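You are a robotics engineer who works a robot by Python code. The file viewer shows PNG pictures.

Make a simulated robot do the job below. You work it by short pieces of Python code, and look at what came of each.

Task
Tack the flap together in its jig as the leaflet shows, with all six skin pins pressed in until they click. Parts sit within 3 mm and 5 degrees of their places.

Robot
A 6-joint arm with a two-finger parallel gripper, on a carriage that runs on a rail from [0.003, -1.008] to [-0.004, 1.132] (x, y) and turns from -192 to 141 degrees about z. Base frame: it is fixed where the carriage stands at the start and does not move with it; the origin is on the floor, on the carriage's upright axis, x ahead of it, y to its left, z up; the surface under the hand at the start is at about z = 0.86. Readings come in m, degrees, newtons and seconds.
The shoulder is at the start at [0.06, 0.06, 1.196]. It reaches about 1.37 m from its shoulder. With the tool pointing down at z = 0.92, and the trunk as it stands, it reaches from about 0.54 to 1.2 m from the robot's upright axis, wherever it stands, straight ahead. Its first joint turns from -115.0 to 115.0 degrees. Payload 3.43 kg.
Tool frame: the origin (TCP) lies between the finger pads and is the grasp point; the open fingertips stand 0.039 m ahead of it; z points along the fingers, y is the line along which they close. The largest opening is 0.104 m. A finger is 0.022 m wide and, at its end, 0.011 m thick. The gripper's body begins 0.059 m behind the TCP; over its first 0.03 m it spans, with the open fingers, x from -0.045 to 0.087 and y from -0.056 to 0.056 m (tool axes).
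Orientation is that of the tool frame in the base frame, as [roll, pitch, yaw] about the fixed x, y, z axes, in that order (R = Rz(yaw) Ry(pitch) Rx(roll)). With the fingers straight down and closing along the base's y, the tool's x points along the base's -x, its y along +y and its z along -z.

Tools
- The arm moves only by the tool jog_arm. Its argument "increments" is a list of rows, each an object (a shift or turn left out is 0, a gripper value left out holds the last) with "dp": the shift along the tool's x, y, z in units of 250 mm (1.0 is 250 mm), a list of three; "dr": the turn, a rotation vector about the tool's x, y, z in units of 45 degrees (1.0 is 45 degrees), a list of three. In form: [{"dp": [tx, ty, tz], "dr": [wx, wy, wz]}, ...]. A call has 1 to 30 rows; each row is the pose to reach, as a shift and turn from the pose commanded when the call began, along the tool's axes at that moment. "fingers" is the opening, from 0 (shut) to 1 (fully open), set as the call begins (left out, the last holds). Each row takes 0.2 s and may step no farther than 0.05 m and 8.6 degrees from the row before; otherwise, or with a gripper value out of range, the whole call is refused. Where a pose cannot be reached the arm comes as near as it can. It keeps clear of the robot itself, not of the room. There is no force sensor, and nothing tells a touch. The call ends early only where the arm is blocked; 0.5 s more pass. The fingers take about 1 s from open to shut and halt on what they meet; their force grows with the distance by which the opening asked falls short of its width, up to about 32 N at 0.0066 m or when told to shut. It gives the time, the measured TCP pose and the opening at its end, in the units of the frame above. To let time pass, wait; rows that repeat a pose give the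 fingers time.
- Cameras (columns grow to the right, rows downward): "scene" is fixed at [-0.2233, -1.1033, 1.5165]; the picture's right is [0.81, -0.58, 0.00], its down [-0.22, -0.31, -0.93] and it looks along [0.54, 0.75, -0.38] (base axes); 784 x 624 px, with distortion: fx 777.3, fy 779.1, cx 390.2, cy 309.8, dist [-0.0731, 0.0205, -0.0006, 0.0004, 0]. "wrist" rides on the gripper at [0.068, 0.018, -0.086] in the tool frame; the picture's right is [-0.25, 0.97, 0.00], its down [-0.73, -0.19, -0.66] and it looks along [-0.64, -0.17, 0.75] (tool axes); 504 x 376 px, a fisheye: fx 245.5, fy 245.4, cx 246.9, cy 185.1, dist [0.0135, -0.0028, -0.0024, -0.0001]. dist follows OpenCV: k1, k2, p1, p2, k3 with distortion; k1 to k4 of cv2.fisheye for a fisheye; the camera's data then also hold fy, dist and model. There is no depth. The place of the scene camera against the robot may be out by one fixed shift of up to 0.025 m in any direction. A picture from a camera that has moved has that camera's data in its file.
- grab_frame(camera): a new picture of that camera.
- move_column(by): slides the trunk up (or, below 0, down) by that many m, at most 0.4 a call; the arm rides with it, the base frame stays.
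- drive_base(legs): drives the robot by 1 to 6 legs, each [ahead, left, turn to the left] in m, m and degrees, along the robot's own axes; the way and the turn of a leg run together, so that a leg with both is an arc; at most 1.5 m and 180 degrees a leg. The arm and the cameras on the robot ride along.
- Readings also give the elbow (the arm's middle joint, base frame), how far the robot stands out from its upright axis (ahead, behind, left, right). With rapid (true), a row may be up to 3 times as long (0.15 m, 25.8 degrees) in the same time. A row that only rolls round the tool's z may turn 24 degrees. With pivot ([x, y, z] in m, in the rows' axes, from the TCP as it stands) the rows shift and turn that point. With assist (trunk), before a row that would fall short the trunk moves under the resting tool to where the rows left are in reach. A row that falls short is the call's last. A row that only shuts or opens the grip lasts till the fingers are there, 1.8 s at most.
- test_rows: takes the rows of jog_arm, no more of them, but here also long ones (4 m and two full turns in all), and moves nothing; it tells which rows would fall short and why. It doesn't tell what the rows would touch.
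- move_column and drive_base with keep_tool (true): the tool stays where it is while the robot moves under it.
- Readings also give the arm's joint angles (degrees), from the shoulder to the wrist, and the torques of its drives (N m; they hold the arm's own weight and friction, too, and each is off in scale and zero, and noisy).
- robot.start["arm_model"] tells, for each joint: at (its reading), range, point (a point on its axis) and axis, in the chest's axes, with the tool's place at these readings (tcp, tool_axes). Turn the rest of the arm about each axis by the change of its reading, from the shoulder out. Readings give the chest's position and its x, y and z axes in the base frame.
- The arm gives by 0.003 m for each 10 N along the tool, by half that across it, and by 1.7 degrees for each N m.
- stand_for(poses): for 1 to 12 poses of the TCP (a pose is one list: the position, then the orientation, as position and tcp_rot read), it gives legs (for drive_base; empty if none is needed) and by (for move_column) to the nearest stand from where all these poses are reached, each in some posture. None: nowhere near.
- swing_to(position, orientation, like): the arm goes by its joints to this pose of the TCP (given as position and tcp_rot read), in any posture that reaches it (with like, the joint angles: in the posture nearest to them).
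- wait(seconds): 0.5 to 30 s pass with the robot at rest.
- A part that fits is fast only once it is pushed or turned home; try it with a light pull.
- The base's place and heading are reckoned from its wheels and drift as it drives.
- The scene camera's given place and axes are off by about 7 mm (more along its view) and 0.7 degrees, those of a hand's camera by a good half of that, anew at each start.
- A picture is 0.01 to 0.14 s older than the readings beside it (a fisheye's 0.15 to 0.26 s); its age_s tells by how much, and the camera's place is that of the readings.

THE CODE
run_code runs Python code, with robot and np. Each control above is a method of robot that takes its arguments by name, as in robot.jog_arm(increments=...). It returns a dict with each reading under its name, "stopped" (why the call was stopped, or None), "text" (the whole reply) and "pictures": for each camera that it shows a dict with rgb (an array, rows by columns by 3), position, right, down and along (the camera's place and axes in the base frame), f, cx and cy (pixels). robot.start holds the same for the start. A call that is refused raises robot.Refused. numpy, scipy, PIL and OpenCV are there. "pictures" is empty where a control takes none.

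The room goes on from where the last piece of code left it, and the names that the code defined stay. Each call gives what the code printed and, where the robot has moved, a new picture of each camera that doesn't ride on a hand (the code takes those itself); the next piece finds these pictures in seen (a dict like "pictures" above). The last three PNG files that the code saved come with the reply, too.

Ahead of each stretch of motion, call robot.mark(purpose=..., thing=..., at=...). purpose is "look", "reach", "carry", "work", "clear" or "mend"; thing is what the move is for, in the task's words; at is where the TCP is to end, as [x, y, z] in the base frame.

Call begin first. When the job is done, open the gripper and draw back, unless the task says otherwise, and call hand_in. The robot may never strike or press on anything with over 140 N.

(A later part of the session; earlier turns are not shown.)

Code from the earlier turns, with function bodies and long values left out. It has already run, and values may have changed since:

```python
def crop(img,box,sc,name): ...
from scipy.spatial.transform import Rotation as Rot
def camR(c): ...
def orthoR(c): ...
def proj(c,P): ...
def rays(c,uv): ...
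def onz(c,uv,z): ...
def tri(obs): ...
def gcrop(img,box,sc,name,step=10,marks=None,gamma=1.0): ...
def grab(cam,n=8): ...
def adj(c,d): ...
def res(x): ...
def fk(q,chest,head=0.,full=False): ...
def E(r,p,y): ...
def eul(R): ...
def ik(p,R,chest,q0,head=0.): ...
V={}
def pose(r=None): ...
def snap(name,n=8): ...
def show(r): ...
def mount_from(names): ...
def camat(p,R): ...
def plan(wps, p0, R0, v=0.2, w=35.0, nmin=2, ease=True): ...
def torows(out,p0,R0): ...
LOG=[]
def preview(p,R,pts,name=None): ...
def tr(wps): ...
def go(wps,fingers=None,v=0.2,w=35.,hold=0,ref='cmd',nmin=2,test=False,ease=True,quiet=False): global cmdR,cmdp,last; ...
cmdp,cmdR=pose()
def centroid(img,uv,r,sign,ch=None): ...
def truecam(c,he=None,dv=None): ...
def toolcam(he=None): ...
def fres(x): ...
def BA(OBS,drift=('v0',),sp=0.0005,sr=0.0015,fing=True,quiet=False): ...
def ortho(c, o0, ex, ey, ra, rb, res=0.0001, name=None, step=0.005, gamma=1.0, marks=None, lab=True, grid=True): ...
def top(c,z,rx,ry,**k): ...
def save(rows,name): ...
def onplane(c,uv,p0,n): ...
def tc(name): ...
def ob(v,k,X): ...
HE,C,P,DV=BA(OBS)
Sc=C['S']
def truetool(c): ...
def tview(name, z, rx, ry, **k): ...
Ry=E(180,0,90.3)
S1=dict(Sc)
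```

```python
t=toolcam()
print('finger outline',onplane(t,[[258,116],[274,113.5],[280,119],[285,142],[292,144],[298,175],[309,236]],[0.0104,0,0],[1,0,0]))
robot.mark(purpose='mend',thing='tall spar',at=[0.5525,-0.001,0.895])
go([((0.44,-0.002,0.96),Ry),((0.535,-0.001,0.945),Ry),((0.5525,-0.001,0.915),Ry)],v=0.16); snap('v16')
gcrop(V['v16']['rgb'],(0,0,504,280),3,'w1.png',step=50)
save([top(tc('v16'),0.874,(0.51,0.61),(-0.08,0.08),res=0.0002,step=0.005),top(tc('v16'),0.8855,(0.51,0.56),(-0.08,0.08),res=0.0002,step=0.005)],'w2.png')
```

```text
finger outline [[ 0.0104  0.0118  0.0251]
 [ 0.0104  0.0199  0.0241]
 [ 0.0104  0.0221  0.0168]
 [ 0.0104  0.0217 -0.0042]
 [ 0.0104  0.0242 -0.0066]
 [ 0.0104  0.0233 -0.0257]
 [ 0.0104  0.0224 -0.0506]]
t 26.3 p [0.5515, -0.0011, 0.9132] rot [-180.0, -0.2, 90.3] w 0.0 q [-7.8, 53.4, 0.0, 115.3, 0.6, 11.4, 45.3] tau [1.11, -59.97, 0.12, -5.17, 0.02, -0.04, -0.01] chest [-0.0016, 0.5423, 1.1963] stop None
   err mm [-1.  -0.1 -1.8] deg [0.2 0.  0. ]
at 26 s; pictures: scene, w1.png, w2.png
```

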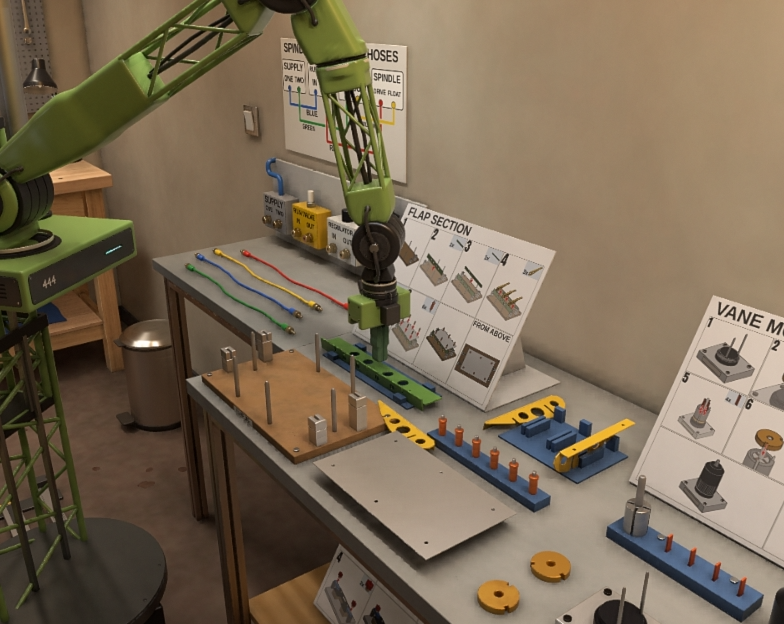

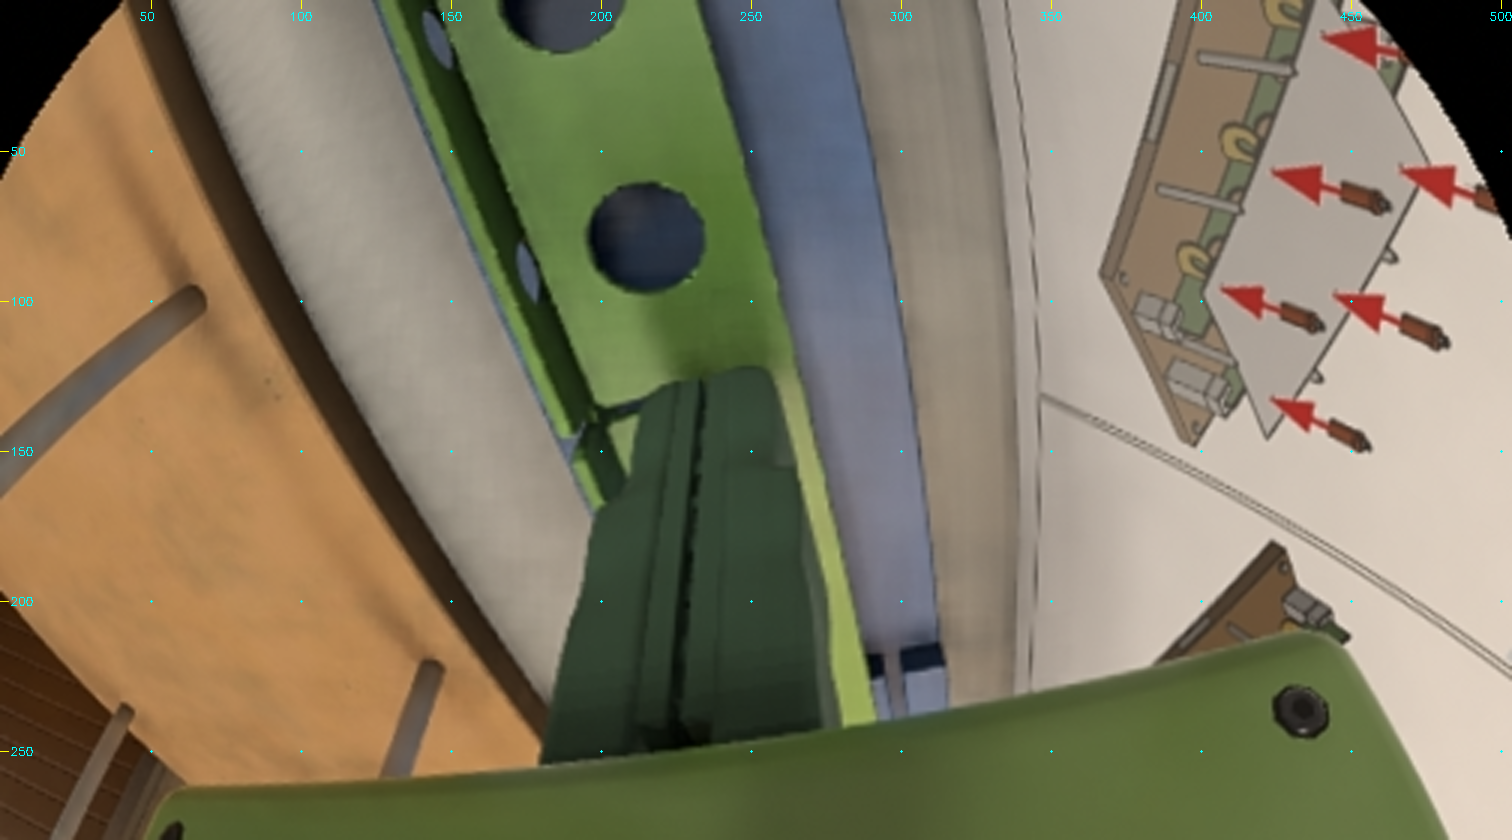

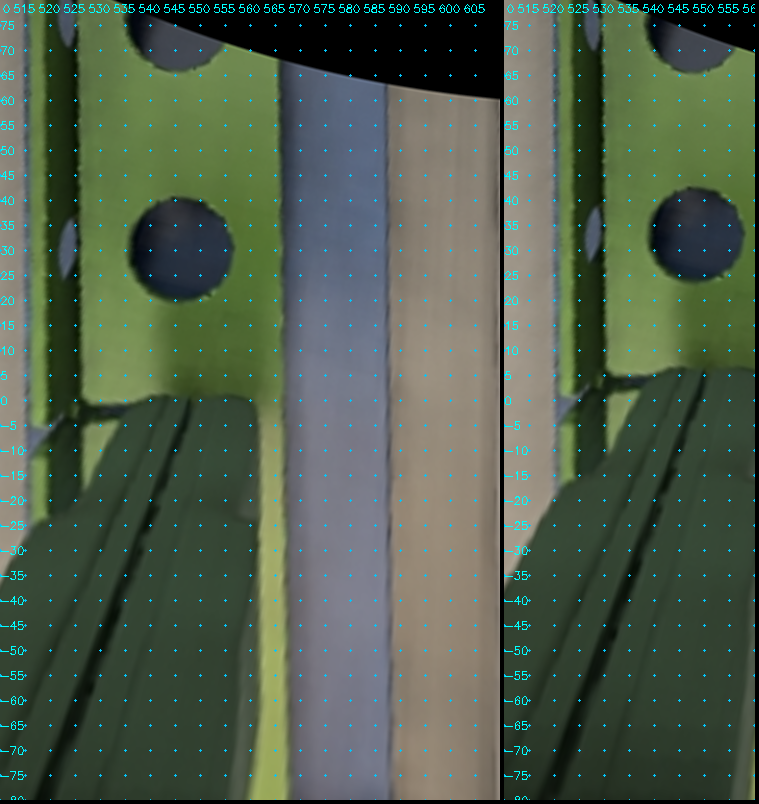

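```python
go([((0.5505,-0.0015,0.895),Ry)],v=0.04); snap('v17',4)
go([((0.5705,-0.0015,0.895),Ry)],v=0.025); snap('v18')
save([top(tc(v),0.874,(0.51,0.61),(-0.08,0.08),res=0.0002,step=0.005) for v in('v17','v18')],'w2.png')
```

```text
t 27.2 p [0.5516, -0.0009, 0.8969] rot [-180.0, -0.1, 90.3] w 0.0 q [-7.7, 54.7, 0.0, 115.3, 0.4, 10.1, 45.4] tau [1.14, -54.69, 0.3, -3.7, -0.02, -0.25, -0.08] chest [-0.0018, 0.5425, 1.1965] stop None
   err mm [1.1 0.6 1.9] deg [ 0.1  0.  -0. ]
t 28.5 p [0.5702, -0.0026, 0.897] rot [-180.0, 0.0, 90.3] w 0.0 q [-8.8, 55.1, 0.0, 113.3, 0.0, 11.7, 46.8] tau [-0.64, -54.11, 0.35, -5.25, 0.03, -0.45, 0.05] chest [-0.0014, 0.5424, 1.1955] stop None
   err mm [-0.3 -1.1  2. ] deg [-0.  0.  0.]
at 28 s; pictures: scene, w2.png
```

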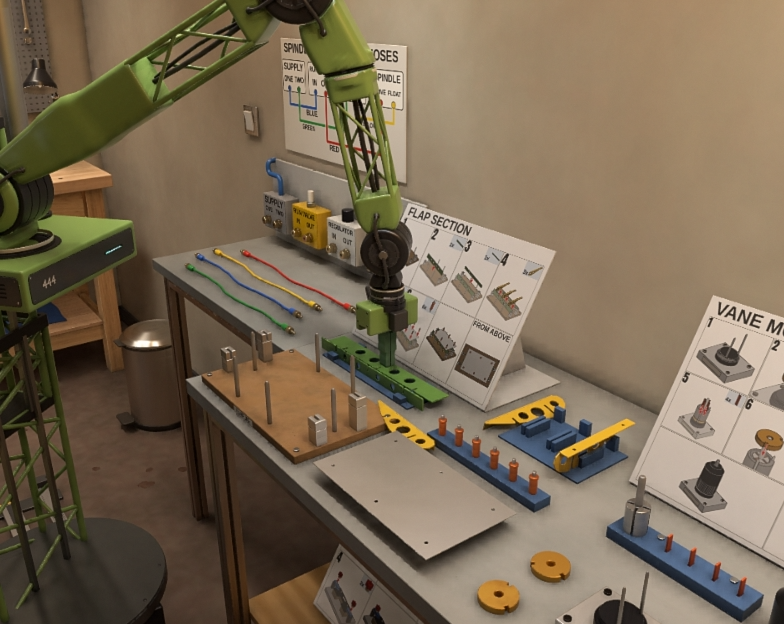

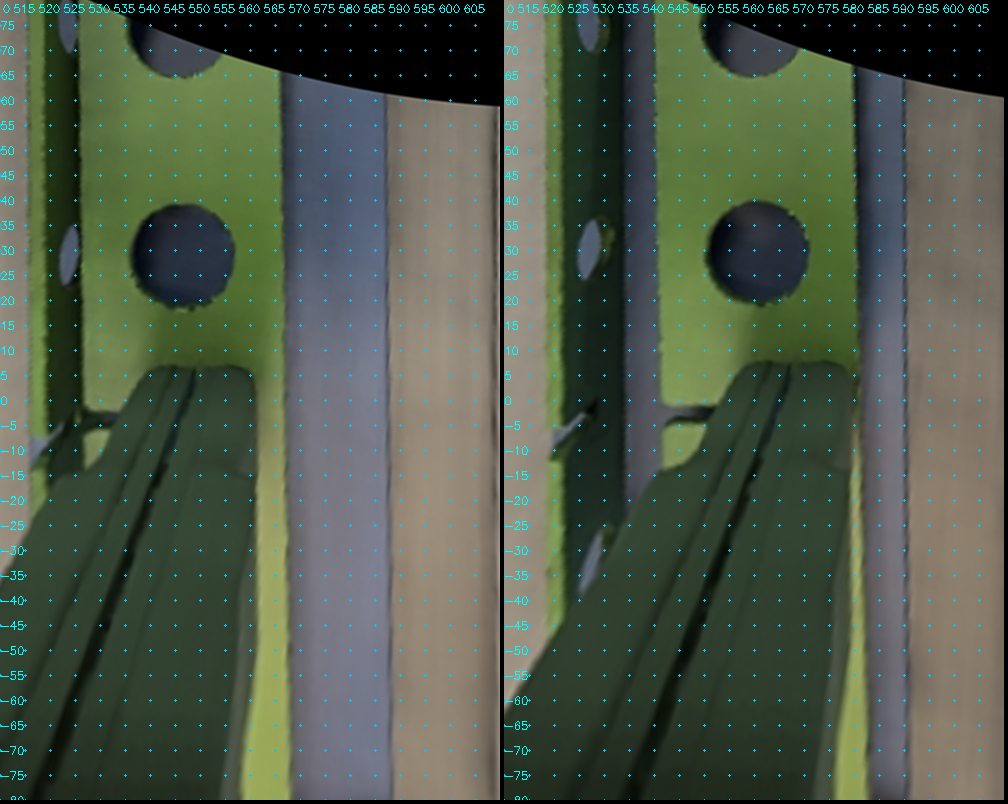

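```python
go([((0.567,-0.002,0.915),Ry)],v=0.06,quiet=True)
go([((0.559,-0.002,0.922),Ry)],fingers=0.42,v=0.04,hold=1); snap('v19')
gcrop(V['v19']['rgb'],(100,0,400,270),4,'w1.png',step=10,gamma=0.7)
save([top(tc('v19'),0.874,(0.51,0.61),(-0.08,0.08),res=0.0002,step=0.005),top(tc('v19'),0.8855,(0.51,0.56),(-0.08,0.08),res=0.0002,step=0.005)],'w2.png')
```

```text
t 29.9 p [0.5594, -0.0013, 0.9225] rot [179.9, -0.1, 90.3] w 0.0441 q [-8.2, 52.8, 0.0, 114.8, 0.7, 12.4, 45.5] tau [-0.02, -59.08, 0.41, -6.28, 0.06, 0.02, -0.03] chest [-0.0022, 0.5418, 1.1946] stop None
   err mm [0.4 0.7 0.5] deg [ 0.1 -0.1 -0. ]
at 30 s; pictures: scene, w1.png, w2.png
```

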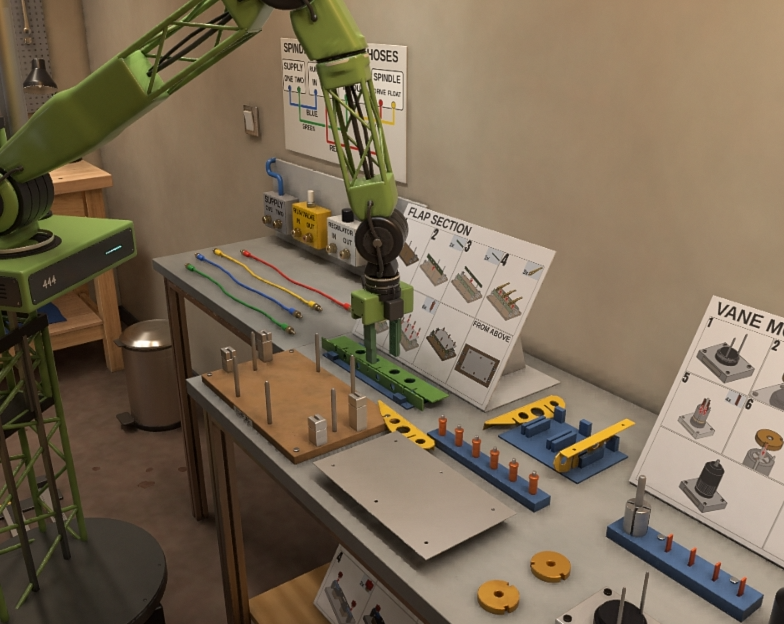

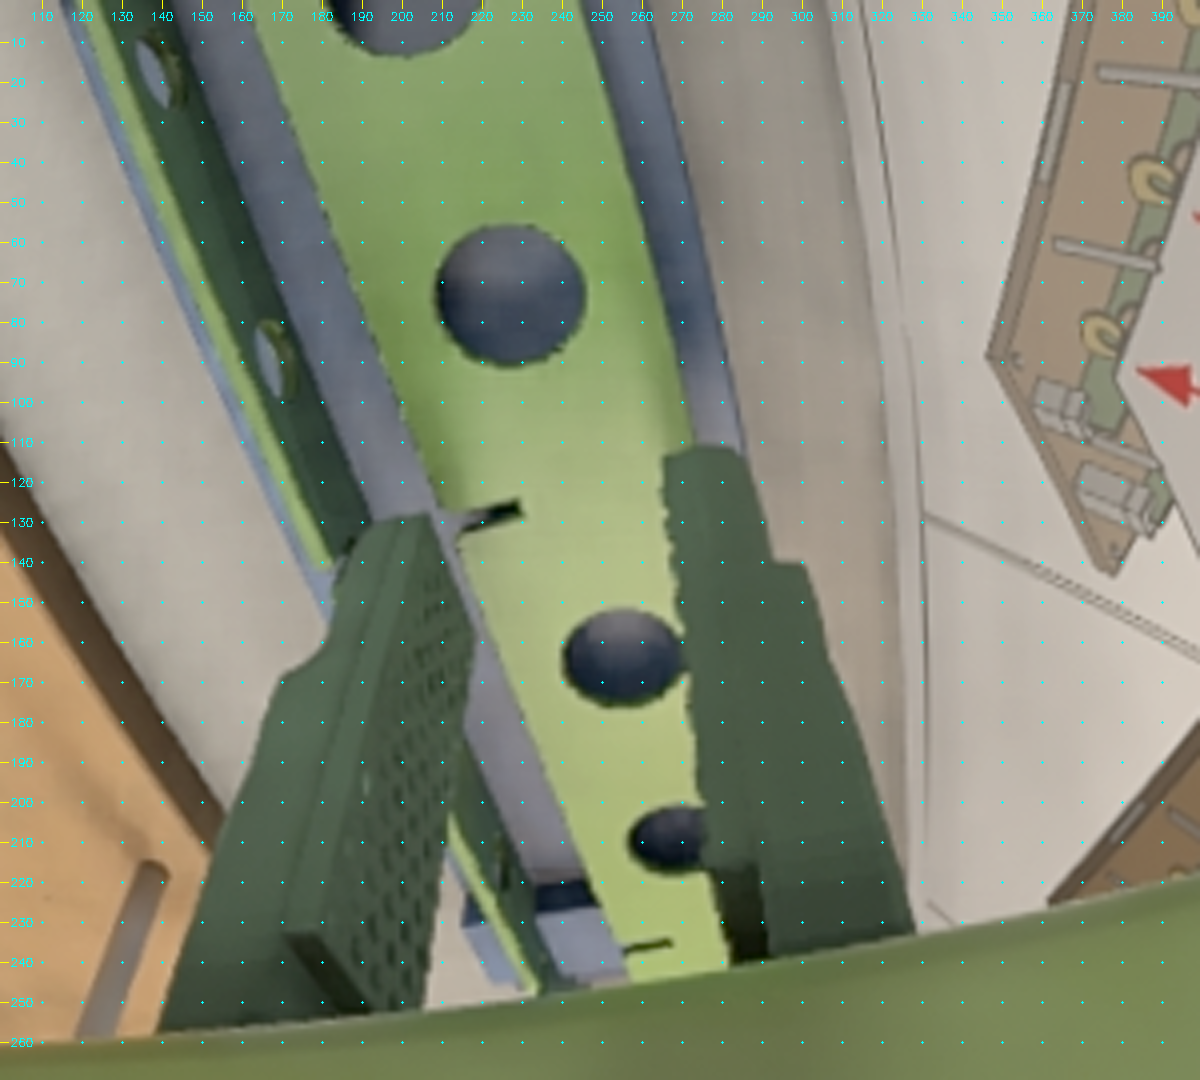

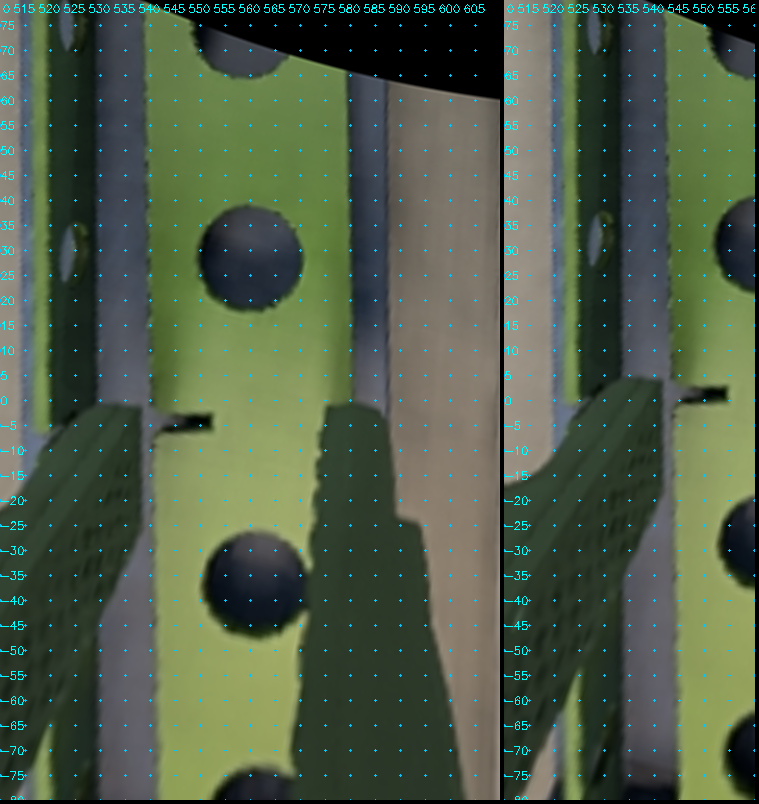

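```python
import time
r=robot.grab_frame(camera='wrist'); print(r['text'],r['taken'],r['pictures']['wrist']['age_s'],V['v19']['age_s'])
snap('v20')
time.sleep(0.5)
snap('v21')
print([np.abs(V[a]['rgb'].astype(int)-V[b]['rgb']).mean() for a,b in(('v19','v20'),('v20','v21'))],[V[a]['position'] for a in('v19','v20','v21')],[V[a]['age_s'] for a in V])
save([gcrop(V[v]['rgb'],(150,80,330,270),3,None,step=20,gamma=0.7) for v in('v19','v20','v21')],'w1.png')
```

```text
taken  0.18 0.18
[np.float64(4.428497551502871), np.float64(1.39762924969042)] [array([0.5774, 0.0661, 1.0078]), array([0.5774, 0.0661, 1.0078]), array([0.5774, 0.0661, 1.0078])] [0.176, 0.173, 0.169, 0.179, 0.18, 0.194, 0.181, 0.187, 0.178, 0.167, 0.039, 0.174, 0.179, 0.169, 0.173, 0.166, 0.194, 0.165, 0.168, 0.19, 0.18, 0.18, 0.18]
at 30 s; pictures: w1.png
```

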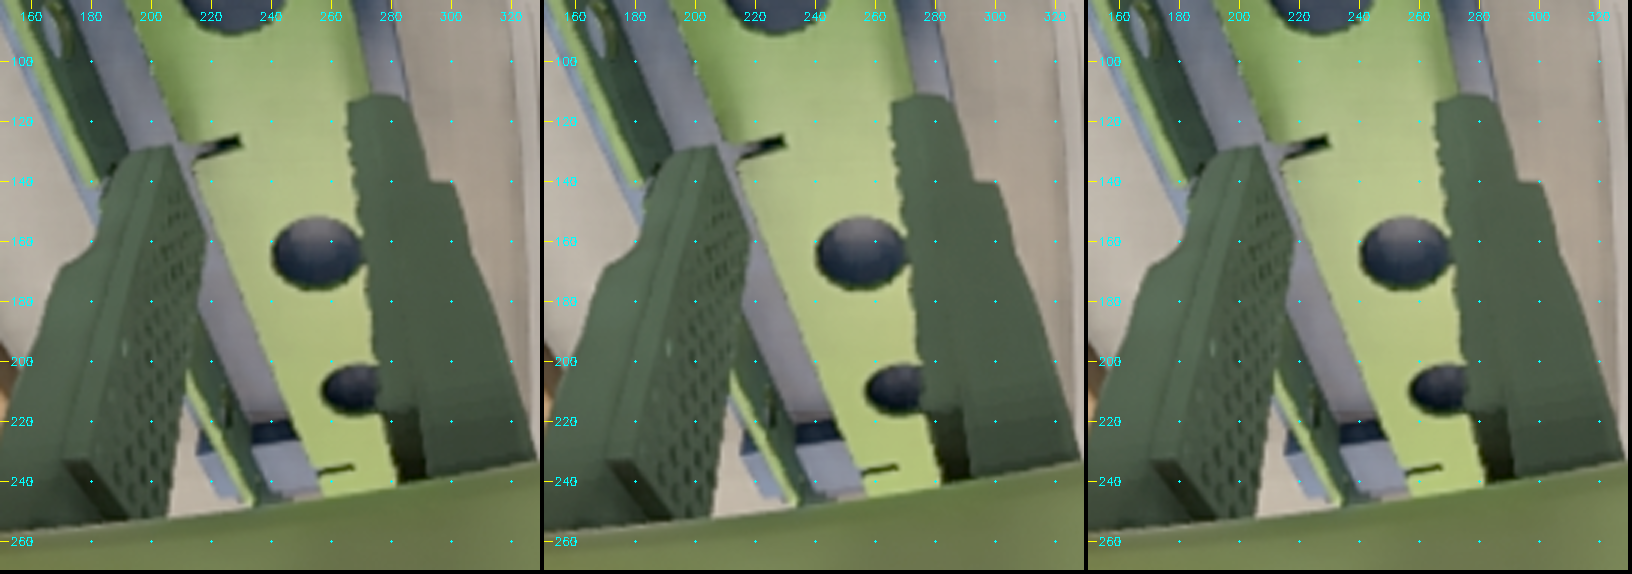

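```python
last=robot.wait(seconds=0.5); show(last); snap('v20')
save([gcrop(V[v]['rgb'],(150,0,330,270),4,None,step=20,gamma=0.7) for v in('v19','v20')],'w1.png')
save([top(tc('v20'),0.874,(0.51,0.61),(-0.08,0.08),res=0.0002,step=0.005),top(tc('v20'),0.8855,(0.51,0.56),(-0.08,0.08),res=0.0002,step=0.005)],'w2.png')
```

```text
t 30.4 p [0.5594, -0.0017, 0.9213] rot [179.9, -0.1, 90.3] w 0.0441 q [-8.2, 52.9, 0.0, 114.8, 0.6, 12.4, 45.6] tau [0.88, -60.56, 0.55, -5.41, -0.02, 0.04, 0.0] chest [-0.0019, 0.5417, 1.1946] stop None
at 30 s; pictures: scene, w1.png, w2.png
```

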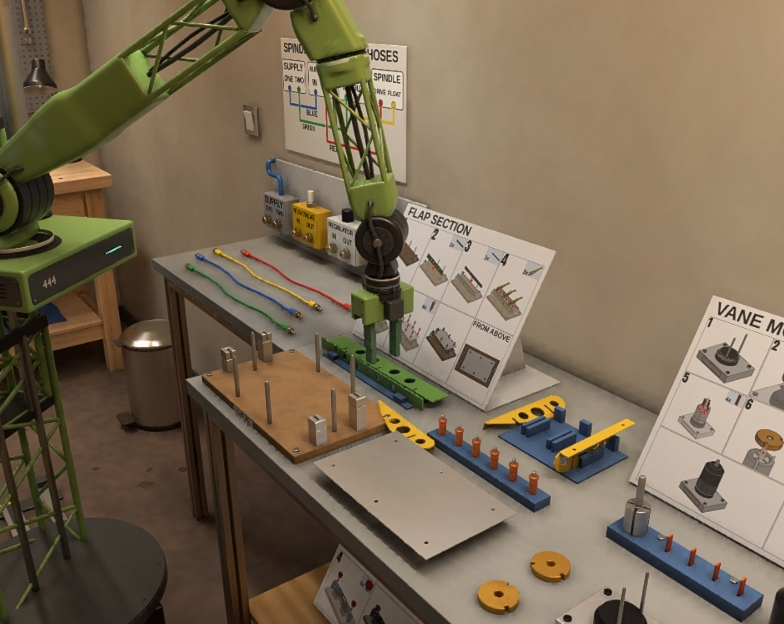

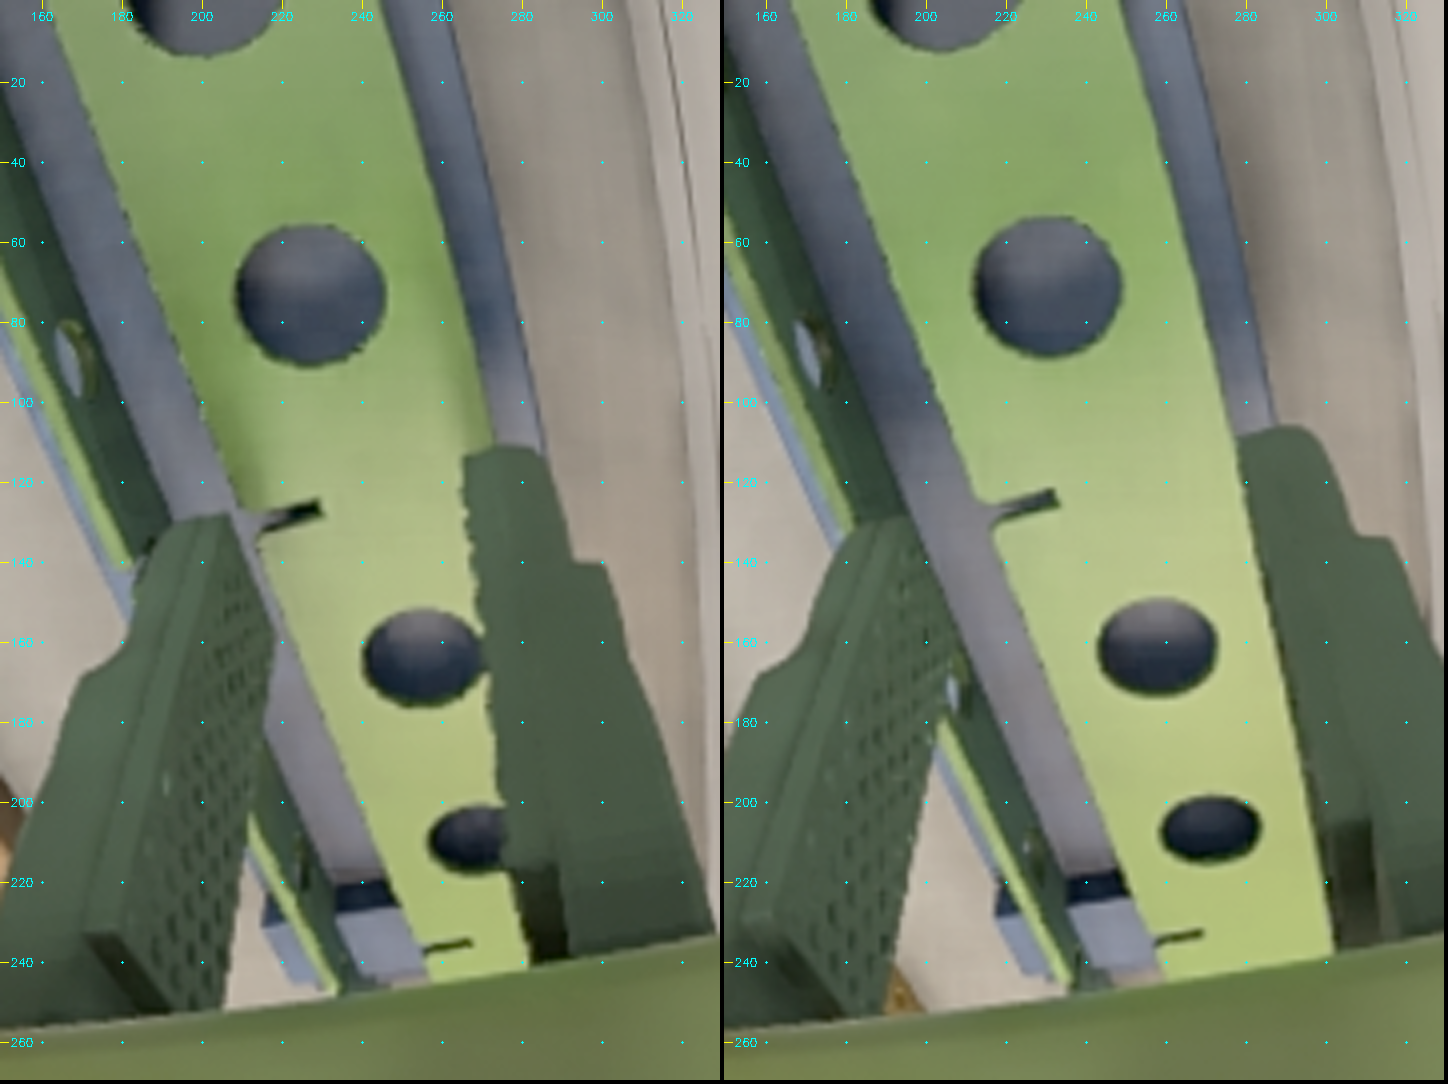

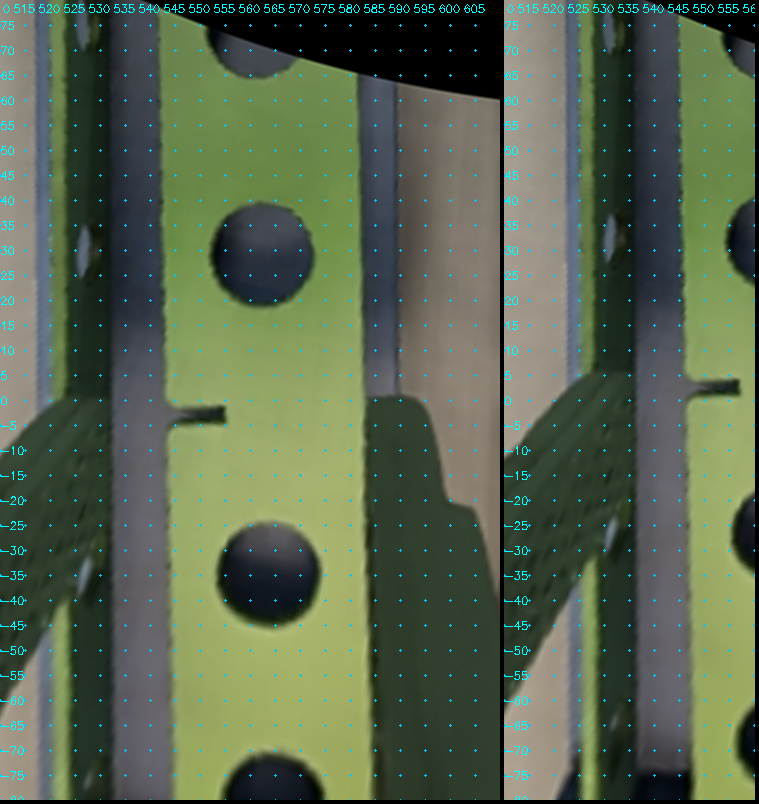

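```python
print(onplane(toolcam(),[[277.8,108.3],[197,128.3]],[0.0104,0,0],[1,0,0]))
Ry=E(180,0,91.2)
go([((0.5626,-0.003,0.918),Ry),((0.5626,-0.003,0.908),Ry)],v=0.025,hold=2); snap('v21')
p,R=pose()
save([tview('v21',p[2]-0.874,(-0.08,0.07),(-0.05,0.04),res=0.00016),tview('v21',p[2]-0.8855,(-0.08,0.07),(-0.05,0.0),res=0.00016)],'w2.png')
```

```text
[[ 0.0104  0.0225  0.0294]
 [ 0.0104 -0.0215  0.028 ]]
t 31.7 p [0.5629, -0.0028, 0.907] rot [179.9, 0.0, 91.2] w 0.0441 q [-8.3, 54.1, 0.0, 114.1, 0.7, 11.8, 44.8] tau [0.36, -61.62, 0.06, -5.28, 0.04, -0.11, 0.07] chest [-0.0019, 0.5418, 1.1946] stop None
   err mm [ 0.3  0.2 -1. ] deg [ 0.  -0.1  0. ]
at 32 s; pictures: scene, w2.png
```

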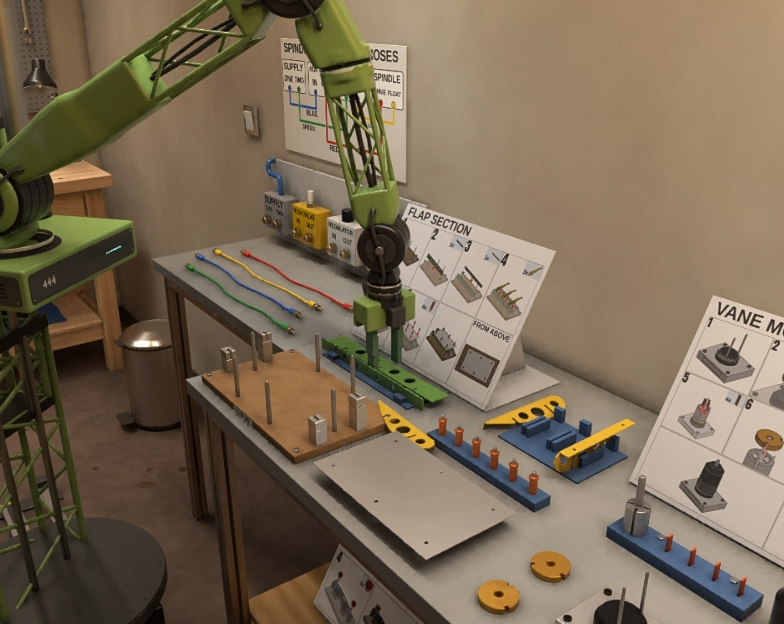

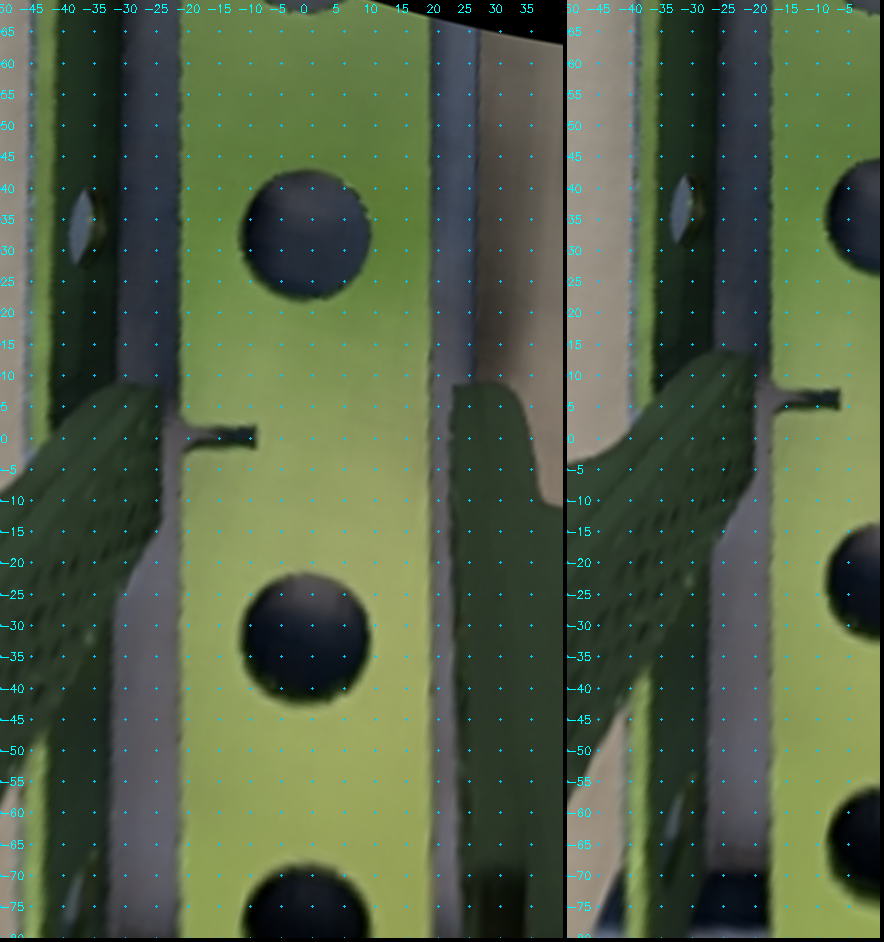

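```python
go([((0.5618,-0.0029,0.8965),Ry)],v=0.025)
go([(cmdp,cmdR)],fingers=0.0,hold=1); snap('v22')
go([(cmdp+np.array([0.002,0,0.006]),cmdR),(cmdp+np.array([0.002,0,0.03]),cmdR)],v=0.04,hold=2); snap('v23')
save([tview(v,0.0215,(-0.08,0.07),(-0.05,0.04),res=0.00016) for v in('v22','v23')],'w2.png')
```

```text
t 32.7 p [0.5628, -0.0024, 0.8971] rot [179.9, 0.0, 91.2] w 0.0441 q [-8.3, 55.0, 0.0, 114.1, 0.7, 11.0, 44.7] tau [0.71, -62.15, 0.28, -5.13, 0.12, -0.1, -0.01] chest [-0.0018, 0.5417, 1.1946] stop None
   err mm [1.  0.5 0.6] deg [ 0.  -0.1  0. ]
t 33.8 p [0.5627, -0.0024, 0.897] rot [179.9, 0.0, 91.2] w 0.04 q [-8.3, 55.0, 0.0, 114.1, 0.8, 11.0, 44.7] tau [1.13, -62.26, 0.33, -5.26, 0.07, 0.16, -0.07] chest [-0.0019, 0.5417, 1.1946] stop None
   err mm [0.9 0.5 0.5] deg [ 0.  -0.1  0. ]
t 35.1 p [0.5641, -0.0035, 0.9248] rot [-180.0, 0.0, 91.2] w 0.04 q [-8.4, 52.7, 0.0, 114.2, 0.6, 13.1, 45.0] tau [0.13, -61.58, 0.45, -5.7, 0.02, 0.03, -0.05] chest [-0.0018, 0.5416, 1.1946] stop None
   err mm [ 0.3 -0.6 -1.7] deg [-0.  0.  0.]
at 35 s; pictures: scene, w2.png
```

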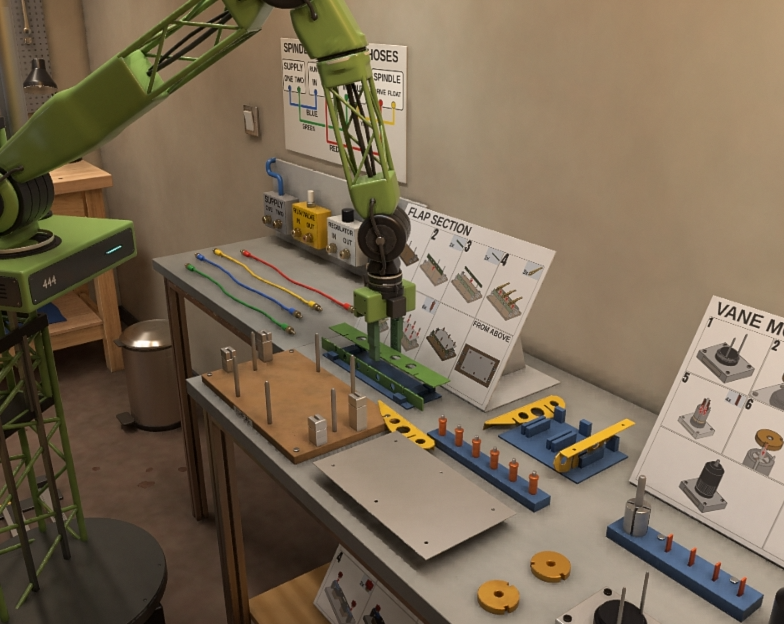

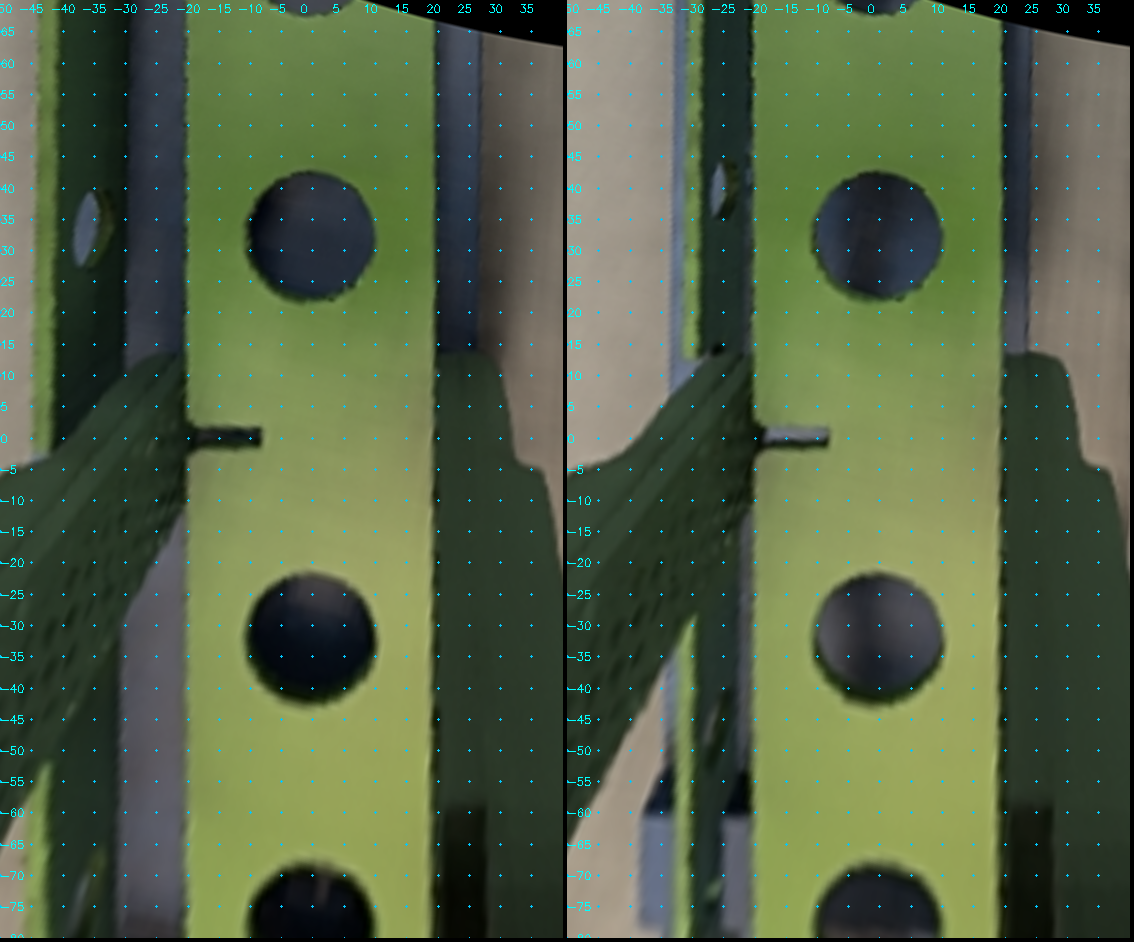

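```python
def chest():
    a=np.array(last['chest axes']); return np.array(last['chest position']),np.degrees(np.arctan2(a[0][1],a[0][0]))
print(chest(), fk(last['joint angles'],*chest())[0],pose()[0])
RH=np.array([[0,-1,0],[0,0,-1],[1,0,0]],float).T
RH=Rot.from_euler('z',0.26,degrees=True).as_matrix()@RH
ch=chest()[0]
for h in(-72,-76):
  for p in((0.296,-0.003,1.03),(0.296,-0.003,0.9225),(0.24,-0.003,0.9225)):
    for q0 in([5,50,0,130,90,-90,90],[5,50,0,130,-90,90,-90],[5,50,0,130,90,90,90],[5,50,0,130,-90,-90,90],[5,50,0,130,-90,90,90]):
        q,e=ik(np.array(p),RH,ch,q0,h)
        if e<1e-3: print(h,p,q)
```

```text
(array([-0.0018,  0.5416,  1.1946]), np.float64(-51.69989628051656)) [ 0.5644 -0.0033  0.9238] [ 0.5641 -0.0035  0.9248]
-72 (0.296, -0.003, 1.03) [ 10.5  62.7   0.  140.9  96.7  92.9  66.6]
-72 (0.296, -0.003, 1.03) [  10.5   62.7    0.   140.9  -83.3  -92.9 -113.4]
-72 (0.296, -0.003, 1.03) [ 10.5  62.7   0.  140.9  96.7  92.9  66.6]
-72 (0.296, -0.003, 0.9225) [ 10.5  73.4   0.  135.5  96.4  93.5  61.3]
-72 (0.296, -0.003, 0.9225) [  10.5   73.4    0.   135.5  -83.6  -93.5 -118.7]
-72 (0.296, -0.003, 0.9225) [ 10.5  73.4   0.  135.5  96.4  93.5  61.3]
-72 (0.24, -0.003, 0.9225) [ 17.   73.5   0.  136.   90.7  90.4  60.5]
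-72 (0.24, -0.003, 0.9225) [  17.    73.5    0.   136.   -89.3  -90.4 -119.5]
-72 (0.24, -0.003, 0.9225) [ 17.   73.5   0.  136.   90.7  90.4  60.5]
-76 (0.296, -0.003, 1.03) [  6.   62.7   0.  141.   97.1  93.1  66.5]
-76 (0.296, -0.003, 1.03) [   6.    62.7    0.   141.   -82.9  -93.1 -113.5]
-76 (0.296, -0.003, 1.03) [  6.   62.7   0.  141.   97.1  93.1  66.5]
-76 (0.296, -0.003, 0.9225) [  6.   73.4   0.  135.6  96.8  93.8  61.2]
-76 (0.296, -0.003, 0.9225) [   6.    73.4    0.   135.6  -83.2  -93.8 -118.8]
-76 (0.296, -0.003, 0.9225) [  6.   73.4   0.  135.6  96.8  93.8  61.2]
-76 (0.24, -0.003, 0.9225) [ 12.5  73.6   0.  136.1  91.1  90.6  60.3]
-76 (0.24, -0.003, 0.9225) [  12.5   73.6    0.   136.1  -88.9  -90.6 -119.7]
-76 (0.24, -0.003, 0.9225) [ 12.5  73.6   0.  136.1  91.1  90.6  60.3]
at 35 s; pictures: none, as the robot has not moved
```

```python
robot.mark(purpose='carry',thing='tall spar',at=[0.296,-0.003,0.9225])
go([((0.562,-0.003,0.99),Ry),((0.545,-0.003,1.08),Ry)],v=0.12)
assert last['gripper_width']>0.03
last=robot.drive_base(legs=[[0,0,-21]]); show(last); cmdp,cmdR=pose(); print(chest())
def jpath(p,R,qguess,n=8):
    ch,h=chest(); q0,_=ik(cmdp,cmdR,ch,last['joint angles'],h); q1,e=ik(np.array(p),R,ch,qguess,h); assert e<2e-3,e
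    W=[fk(q0+(q1-q0)*t,ch,h) for t in np.arange(1,n+1)/n]; W[-1]=(np.array(p,float),R)
    return W
W=jpath((0.296,-0.003,1.04),RH,[10,60,0,140,96,92,66])
for p,R in W: print(p,np.round(eul(R)),p+R@[0.165,0,0.023],p+R@[-0.165,0,0.023])
go(W,test=True,v=0.15,w=30);
```

```text
t 37.0 p [0.5444, -0.0026, 1.0783] rot [179.9, 0.0, 91.2] w 0.04 q [-7.3, 40.2, 0.0, 115.4, 0.4, 24.4, 44.2] tau [-0.5, -56.69, 0.38, -9.02, -0.05, 0.02, 0.0] chest [-0.0017, 0.5414, 1.1946] stop None
   err mm [-0.6  0.4 -1.7] deg [ 0.  -0.1  0. ]
t 38.6 p [0.3145, -0.1631, 1.0785] rot [-180.0, -0.1, 70.3] w 0.04 q [-7.4, 40.1, 0.0, 115.5, 0.2, 24.4, 44.3] tau [0.68, -54.78, 0.71, -8.65, 0.11, -0.06, -0.06] chest [-0.002, 0.5417, 1.1946] stop None
(array([-0.002 ,  0.5417,  1.1946]), np.float64(-72.6268350727871))
[ 0.2863 -0.0993  1.0416] [-172.  -13.   53.] [0.3826 0.0359 1.0564] [ 0.1908 -0.2222  0.9825]
[ 0.274  -0.0378  1.022 ] [-159.  -23.   34.] [0.4027 0.0581 1.0665] [ 0.1502 -0.111   0.9378]
[0.2758 0.0123 1.017 ] [-144.  -29.   11.] [0.4238 0.0558 1.0798] [ 0.1398 -0.0011  0.9216]
[0.2869 0.0449 1.0219] [-127.  -29.  -12.] [0.4382 0.0303 1.0901] [0.1567 0.0924 0.9295]
[0.3008 0.0572 1.0312] [-112.  -25.  -35.] [ 0.4387 -0.0133  1.0926] [0.1934 0.1584 0.9539]
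[0.3108 0.0501 1.0396] [-101.  -17.  -55.] [ 0.4203 -0.067   1.0847] [0.2397 0.1909 0.9859]
[0.3106 0.0279 1.0432] [-94.  -9. -73.] [ 0.3806 -0.1215  1.0664] [0.2847 0.1904 1.0169]
[ 0.296 -0.003  1.04 ] [-90.   0. -90.] [ 0.3197 -0.1679  1.04  ] [0.3183 0.1621 1.04  ]
28 every row is in reach
at 39 s; pictures: scene
```

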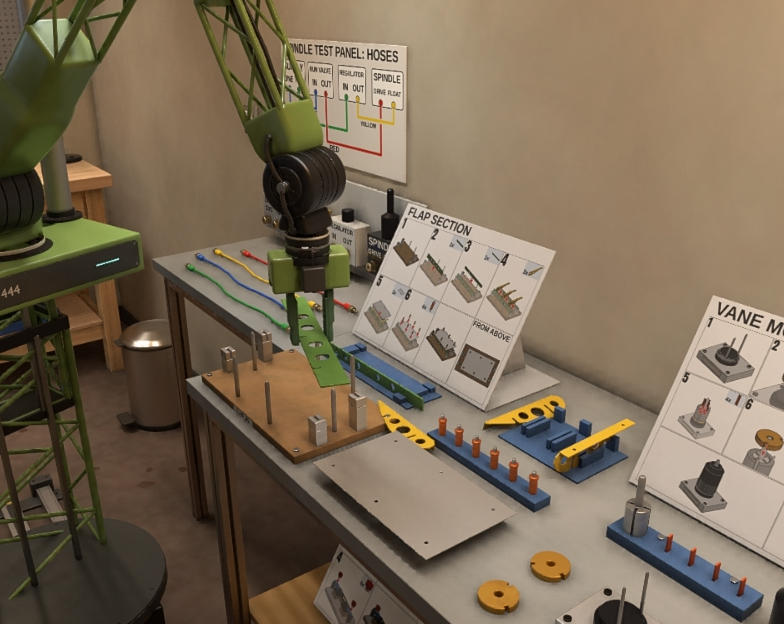

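```python
p0=cmdp.copy(); p1=np.array([0.296,-0.003,1.03])
W2=[(p0+(p1-p0)*t+np.array([0,0,0.02*np.sin(np.pi*t)]),R) for t,(p,R) in zip(np.arange(1,9)/8,W)]
print([np.round(p+R@[-0.165,0,0.023],3).tolist() for p,R in W2])
go(W2,v=0.15,w=31,hold=1); snap('v24')
assert last['gripper_width']>0.03
go([((0.296,-0.003,0.947),RH)],v=0.08,hold=3); snap('v25')
S1=dict(Sc); S1['rgb']=grab('scene',8)['rgb']
gcrop(V['v24']['rgb'],(0,0,504,280),3,'w1.png',step=50)
gcrop(V['v25']['rgb'],(0,0,504,280),3,'w2.png',step=50)
gcrop(S1['rgb'],(195,305,345,445),8,'w3.png')
```

```text
[[0.217, -0.266, 1.021], [0.186, -0.196, 0.996], [0.172, -0.116, 0.983], [0.175, -0.036, 0.982], [0.195, 0.038, 0.989], [0.23, 0.098, 1.003], [0.272, 0.139, 1.017], [0.318, 0.162, 1.03]]
t 44.5 p [0.2971, -0.0023, 1.0289] rot [-90.0, 0.2, -89.8] w 0.04 q [9.7, 62.8, 0.0, 141.0, 96.8, 93.0, 66.6] tau [0.9, -57.62, 0.37, 4.04, -0.76, 1.34, -0.06] chest [-0.0019, 0.5416, 1.1946] stop None
   err mm [ 1.1  0.7 -1.1] deg [ 0.2   0.   -0.06]
t 46.4 p [0.2959, -0.0031, 0.9482] rot [-90.0, 0.1, -89.8] w 0.04 q [9.7, 71.1, 0.0, 137.0, 96.6, 93.6, 62.2] tau [0.45, -60.2, 0.41, 5.93, -0.84, 1.39, 0.05] chest [-0.0018, 0.5416, 1.1946] stop None
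   err mm [-0.1 -0.1  1.2] deg [ 0.1   0.   -0.06]
at 46 s; pictures: scene, w1.png, w2.png, w3.png
```

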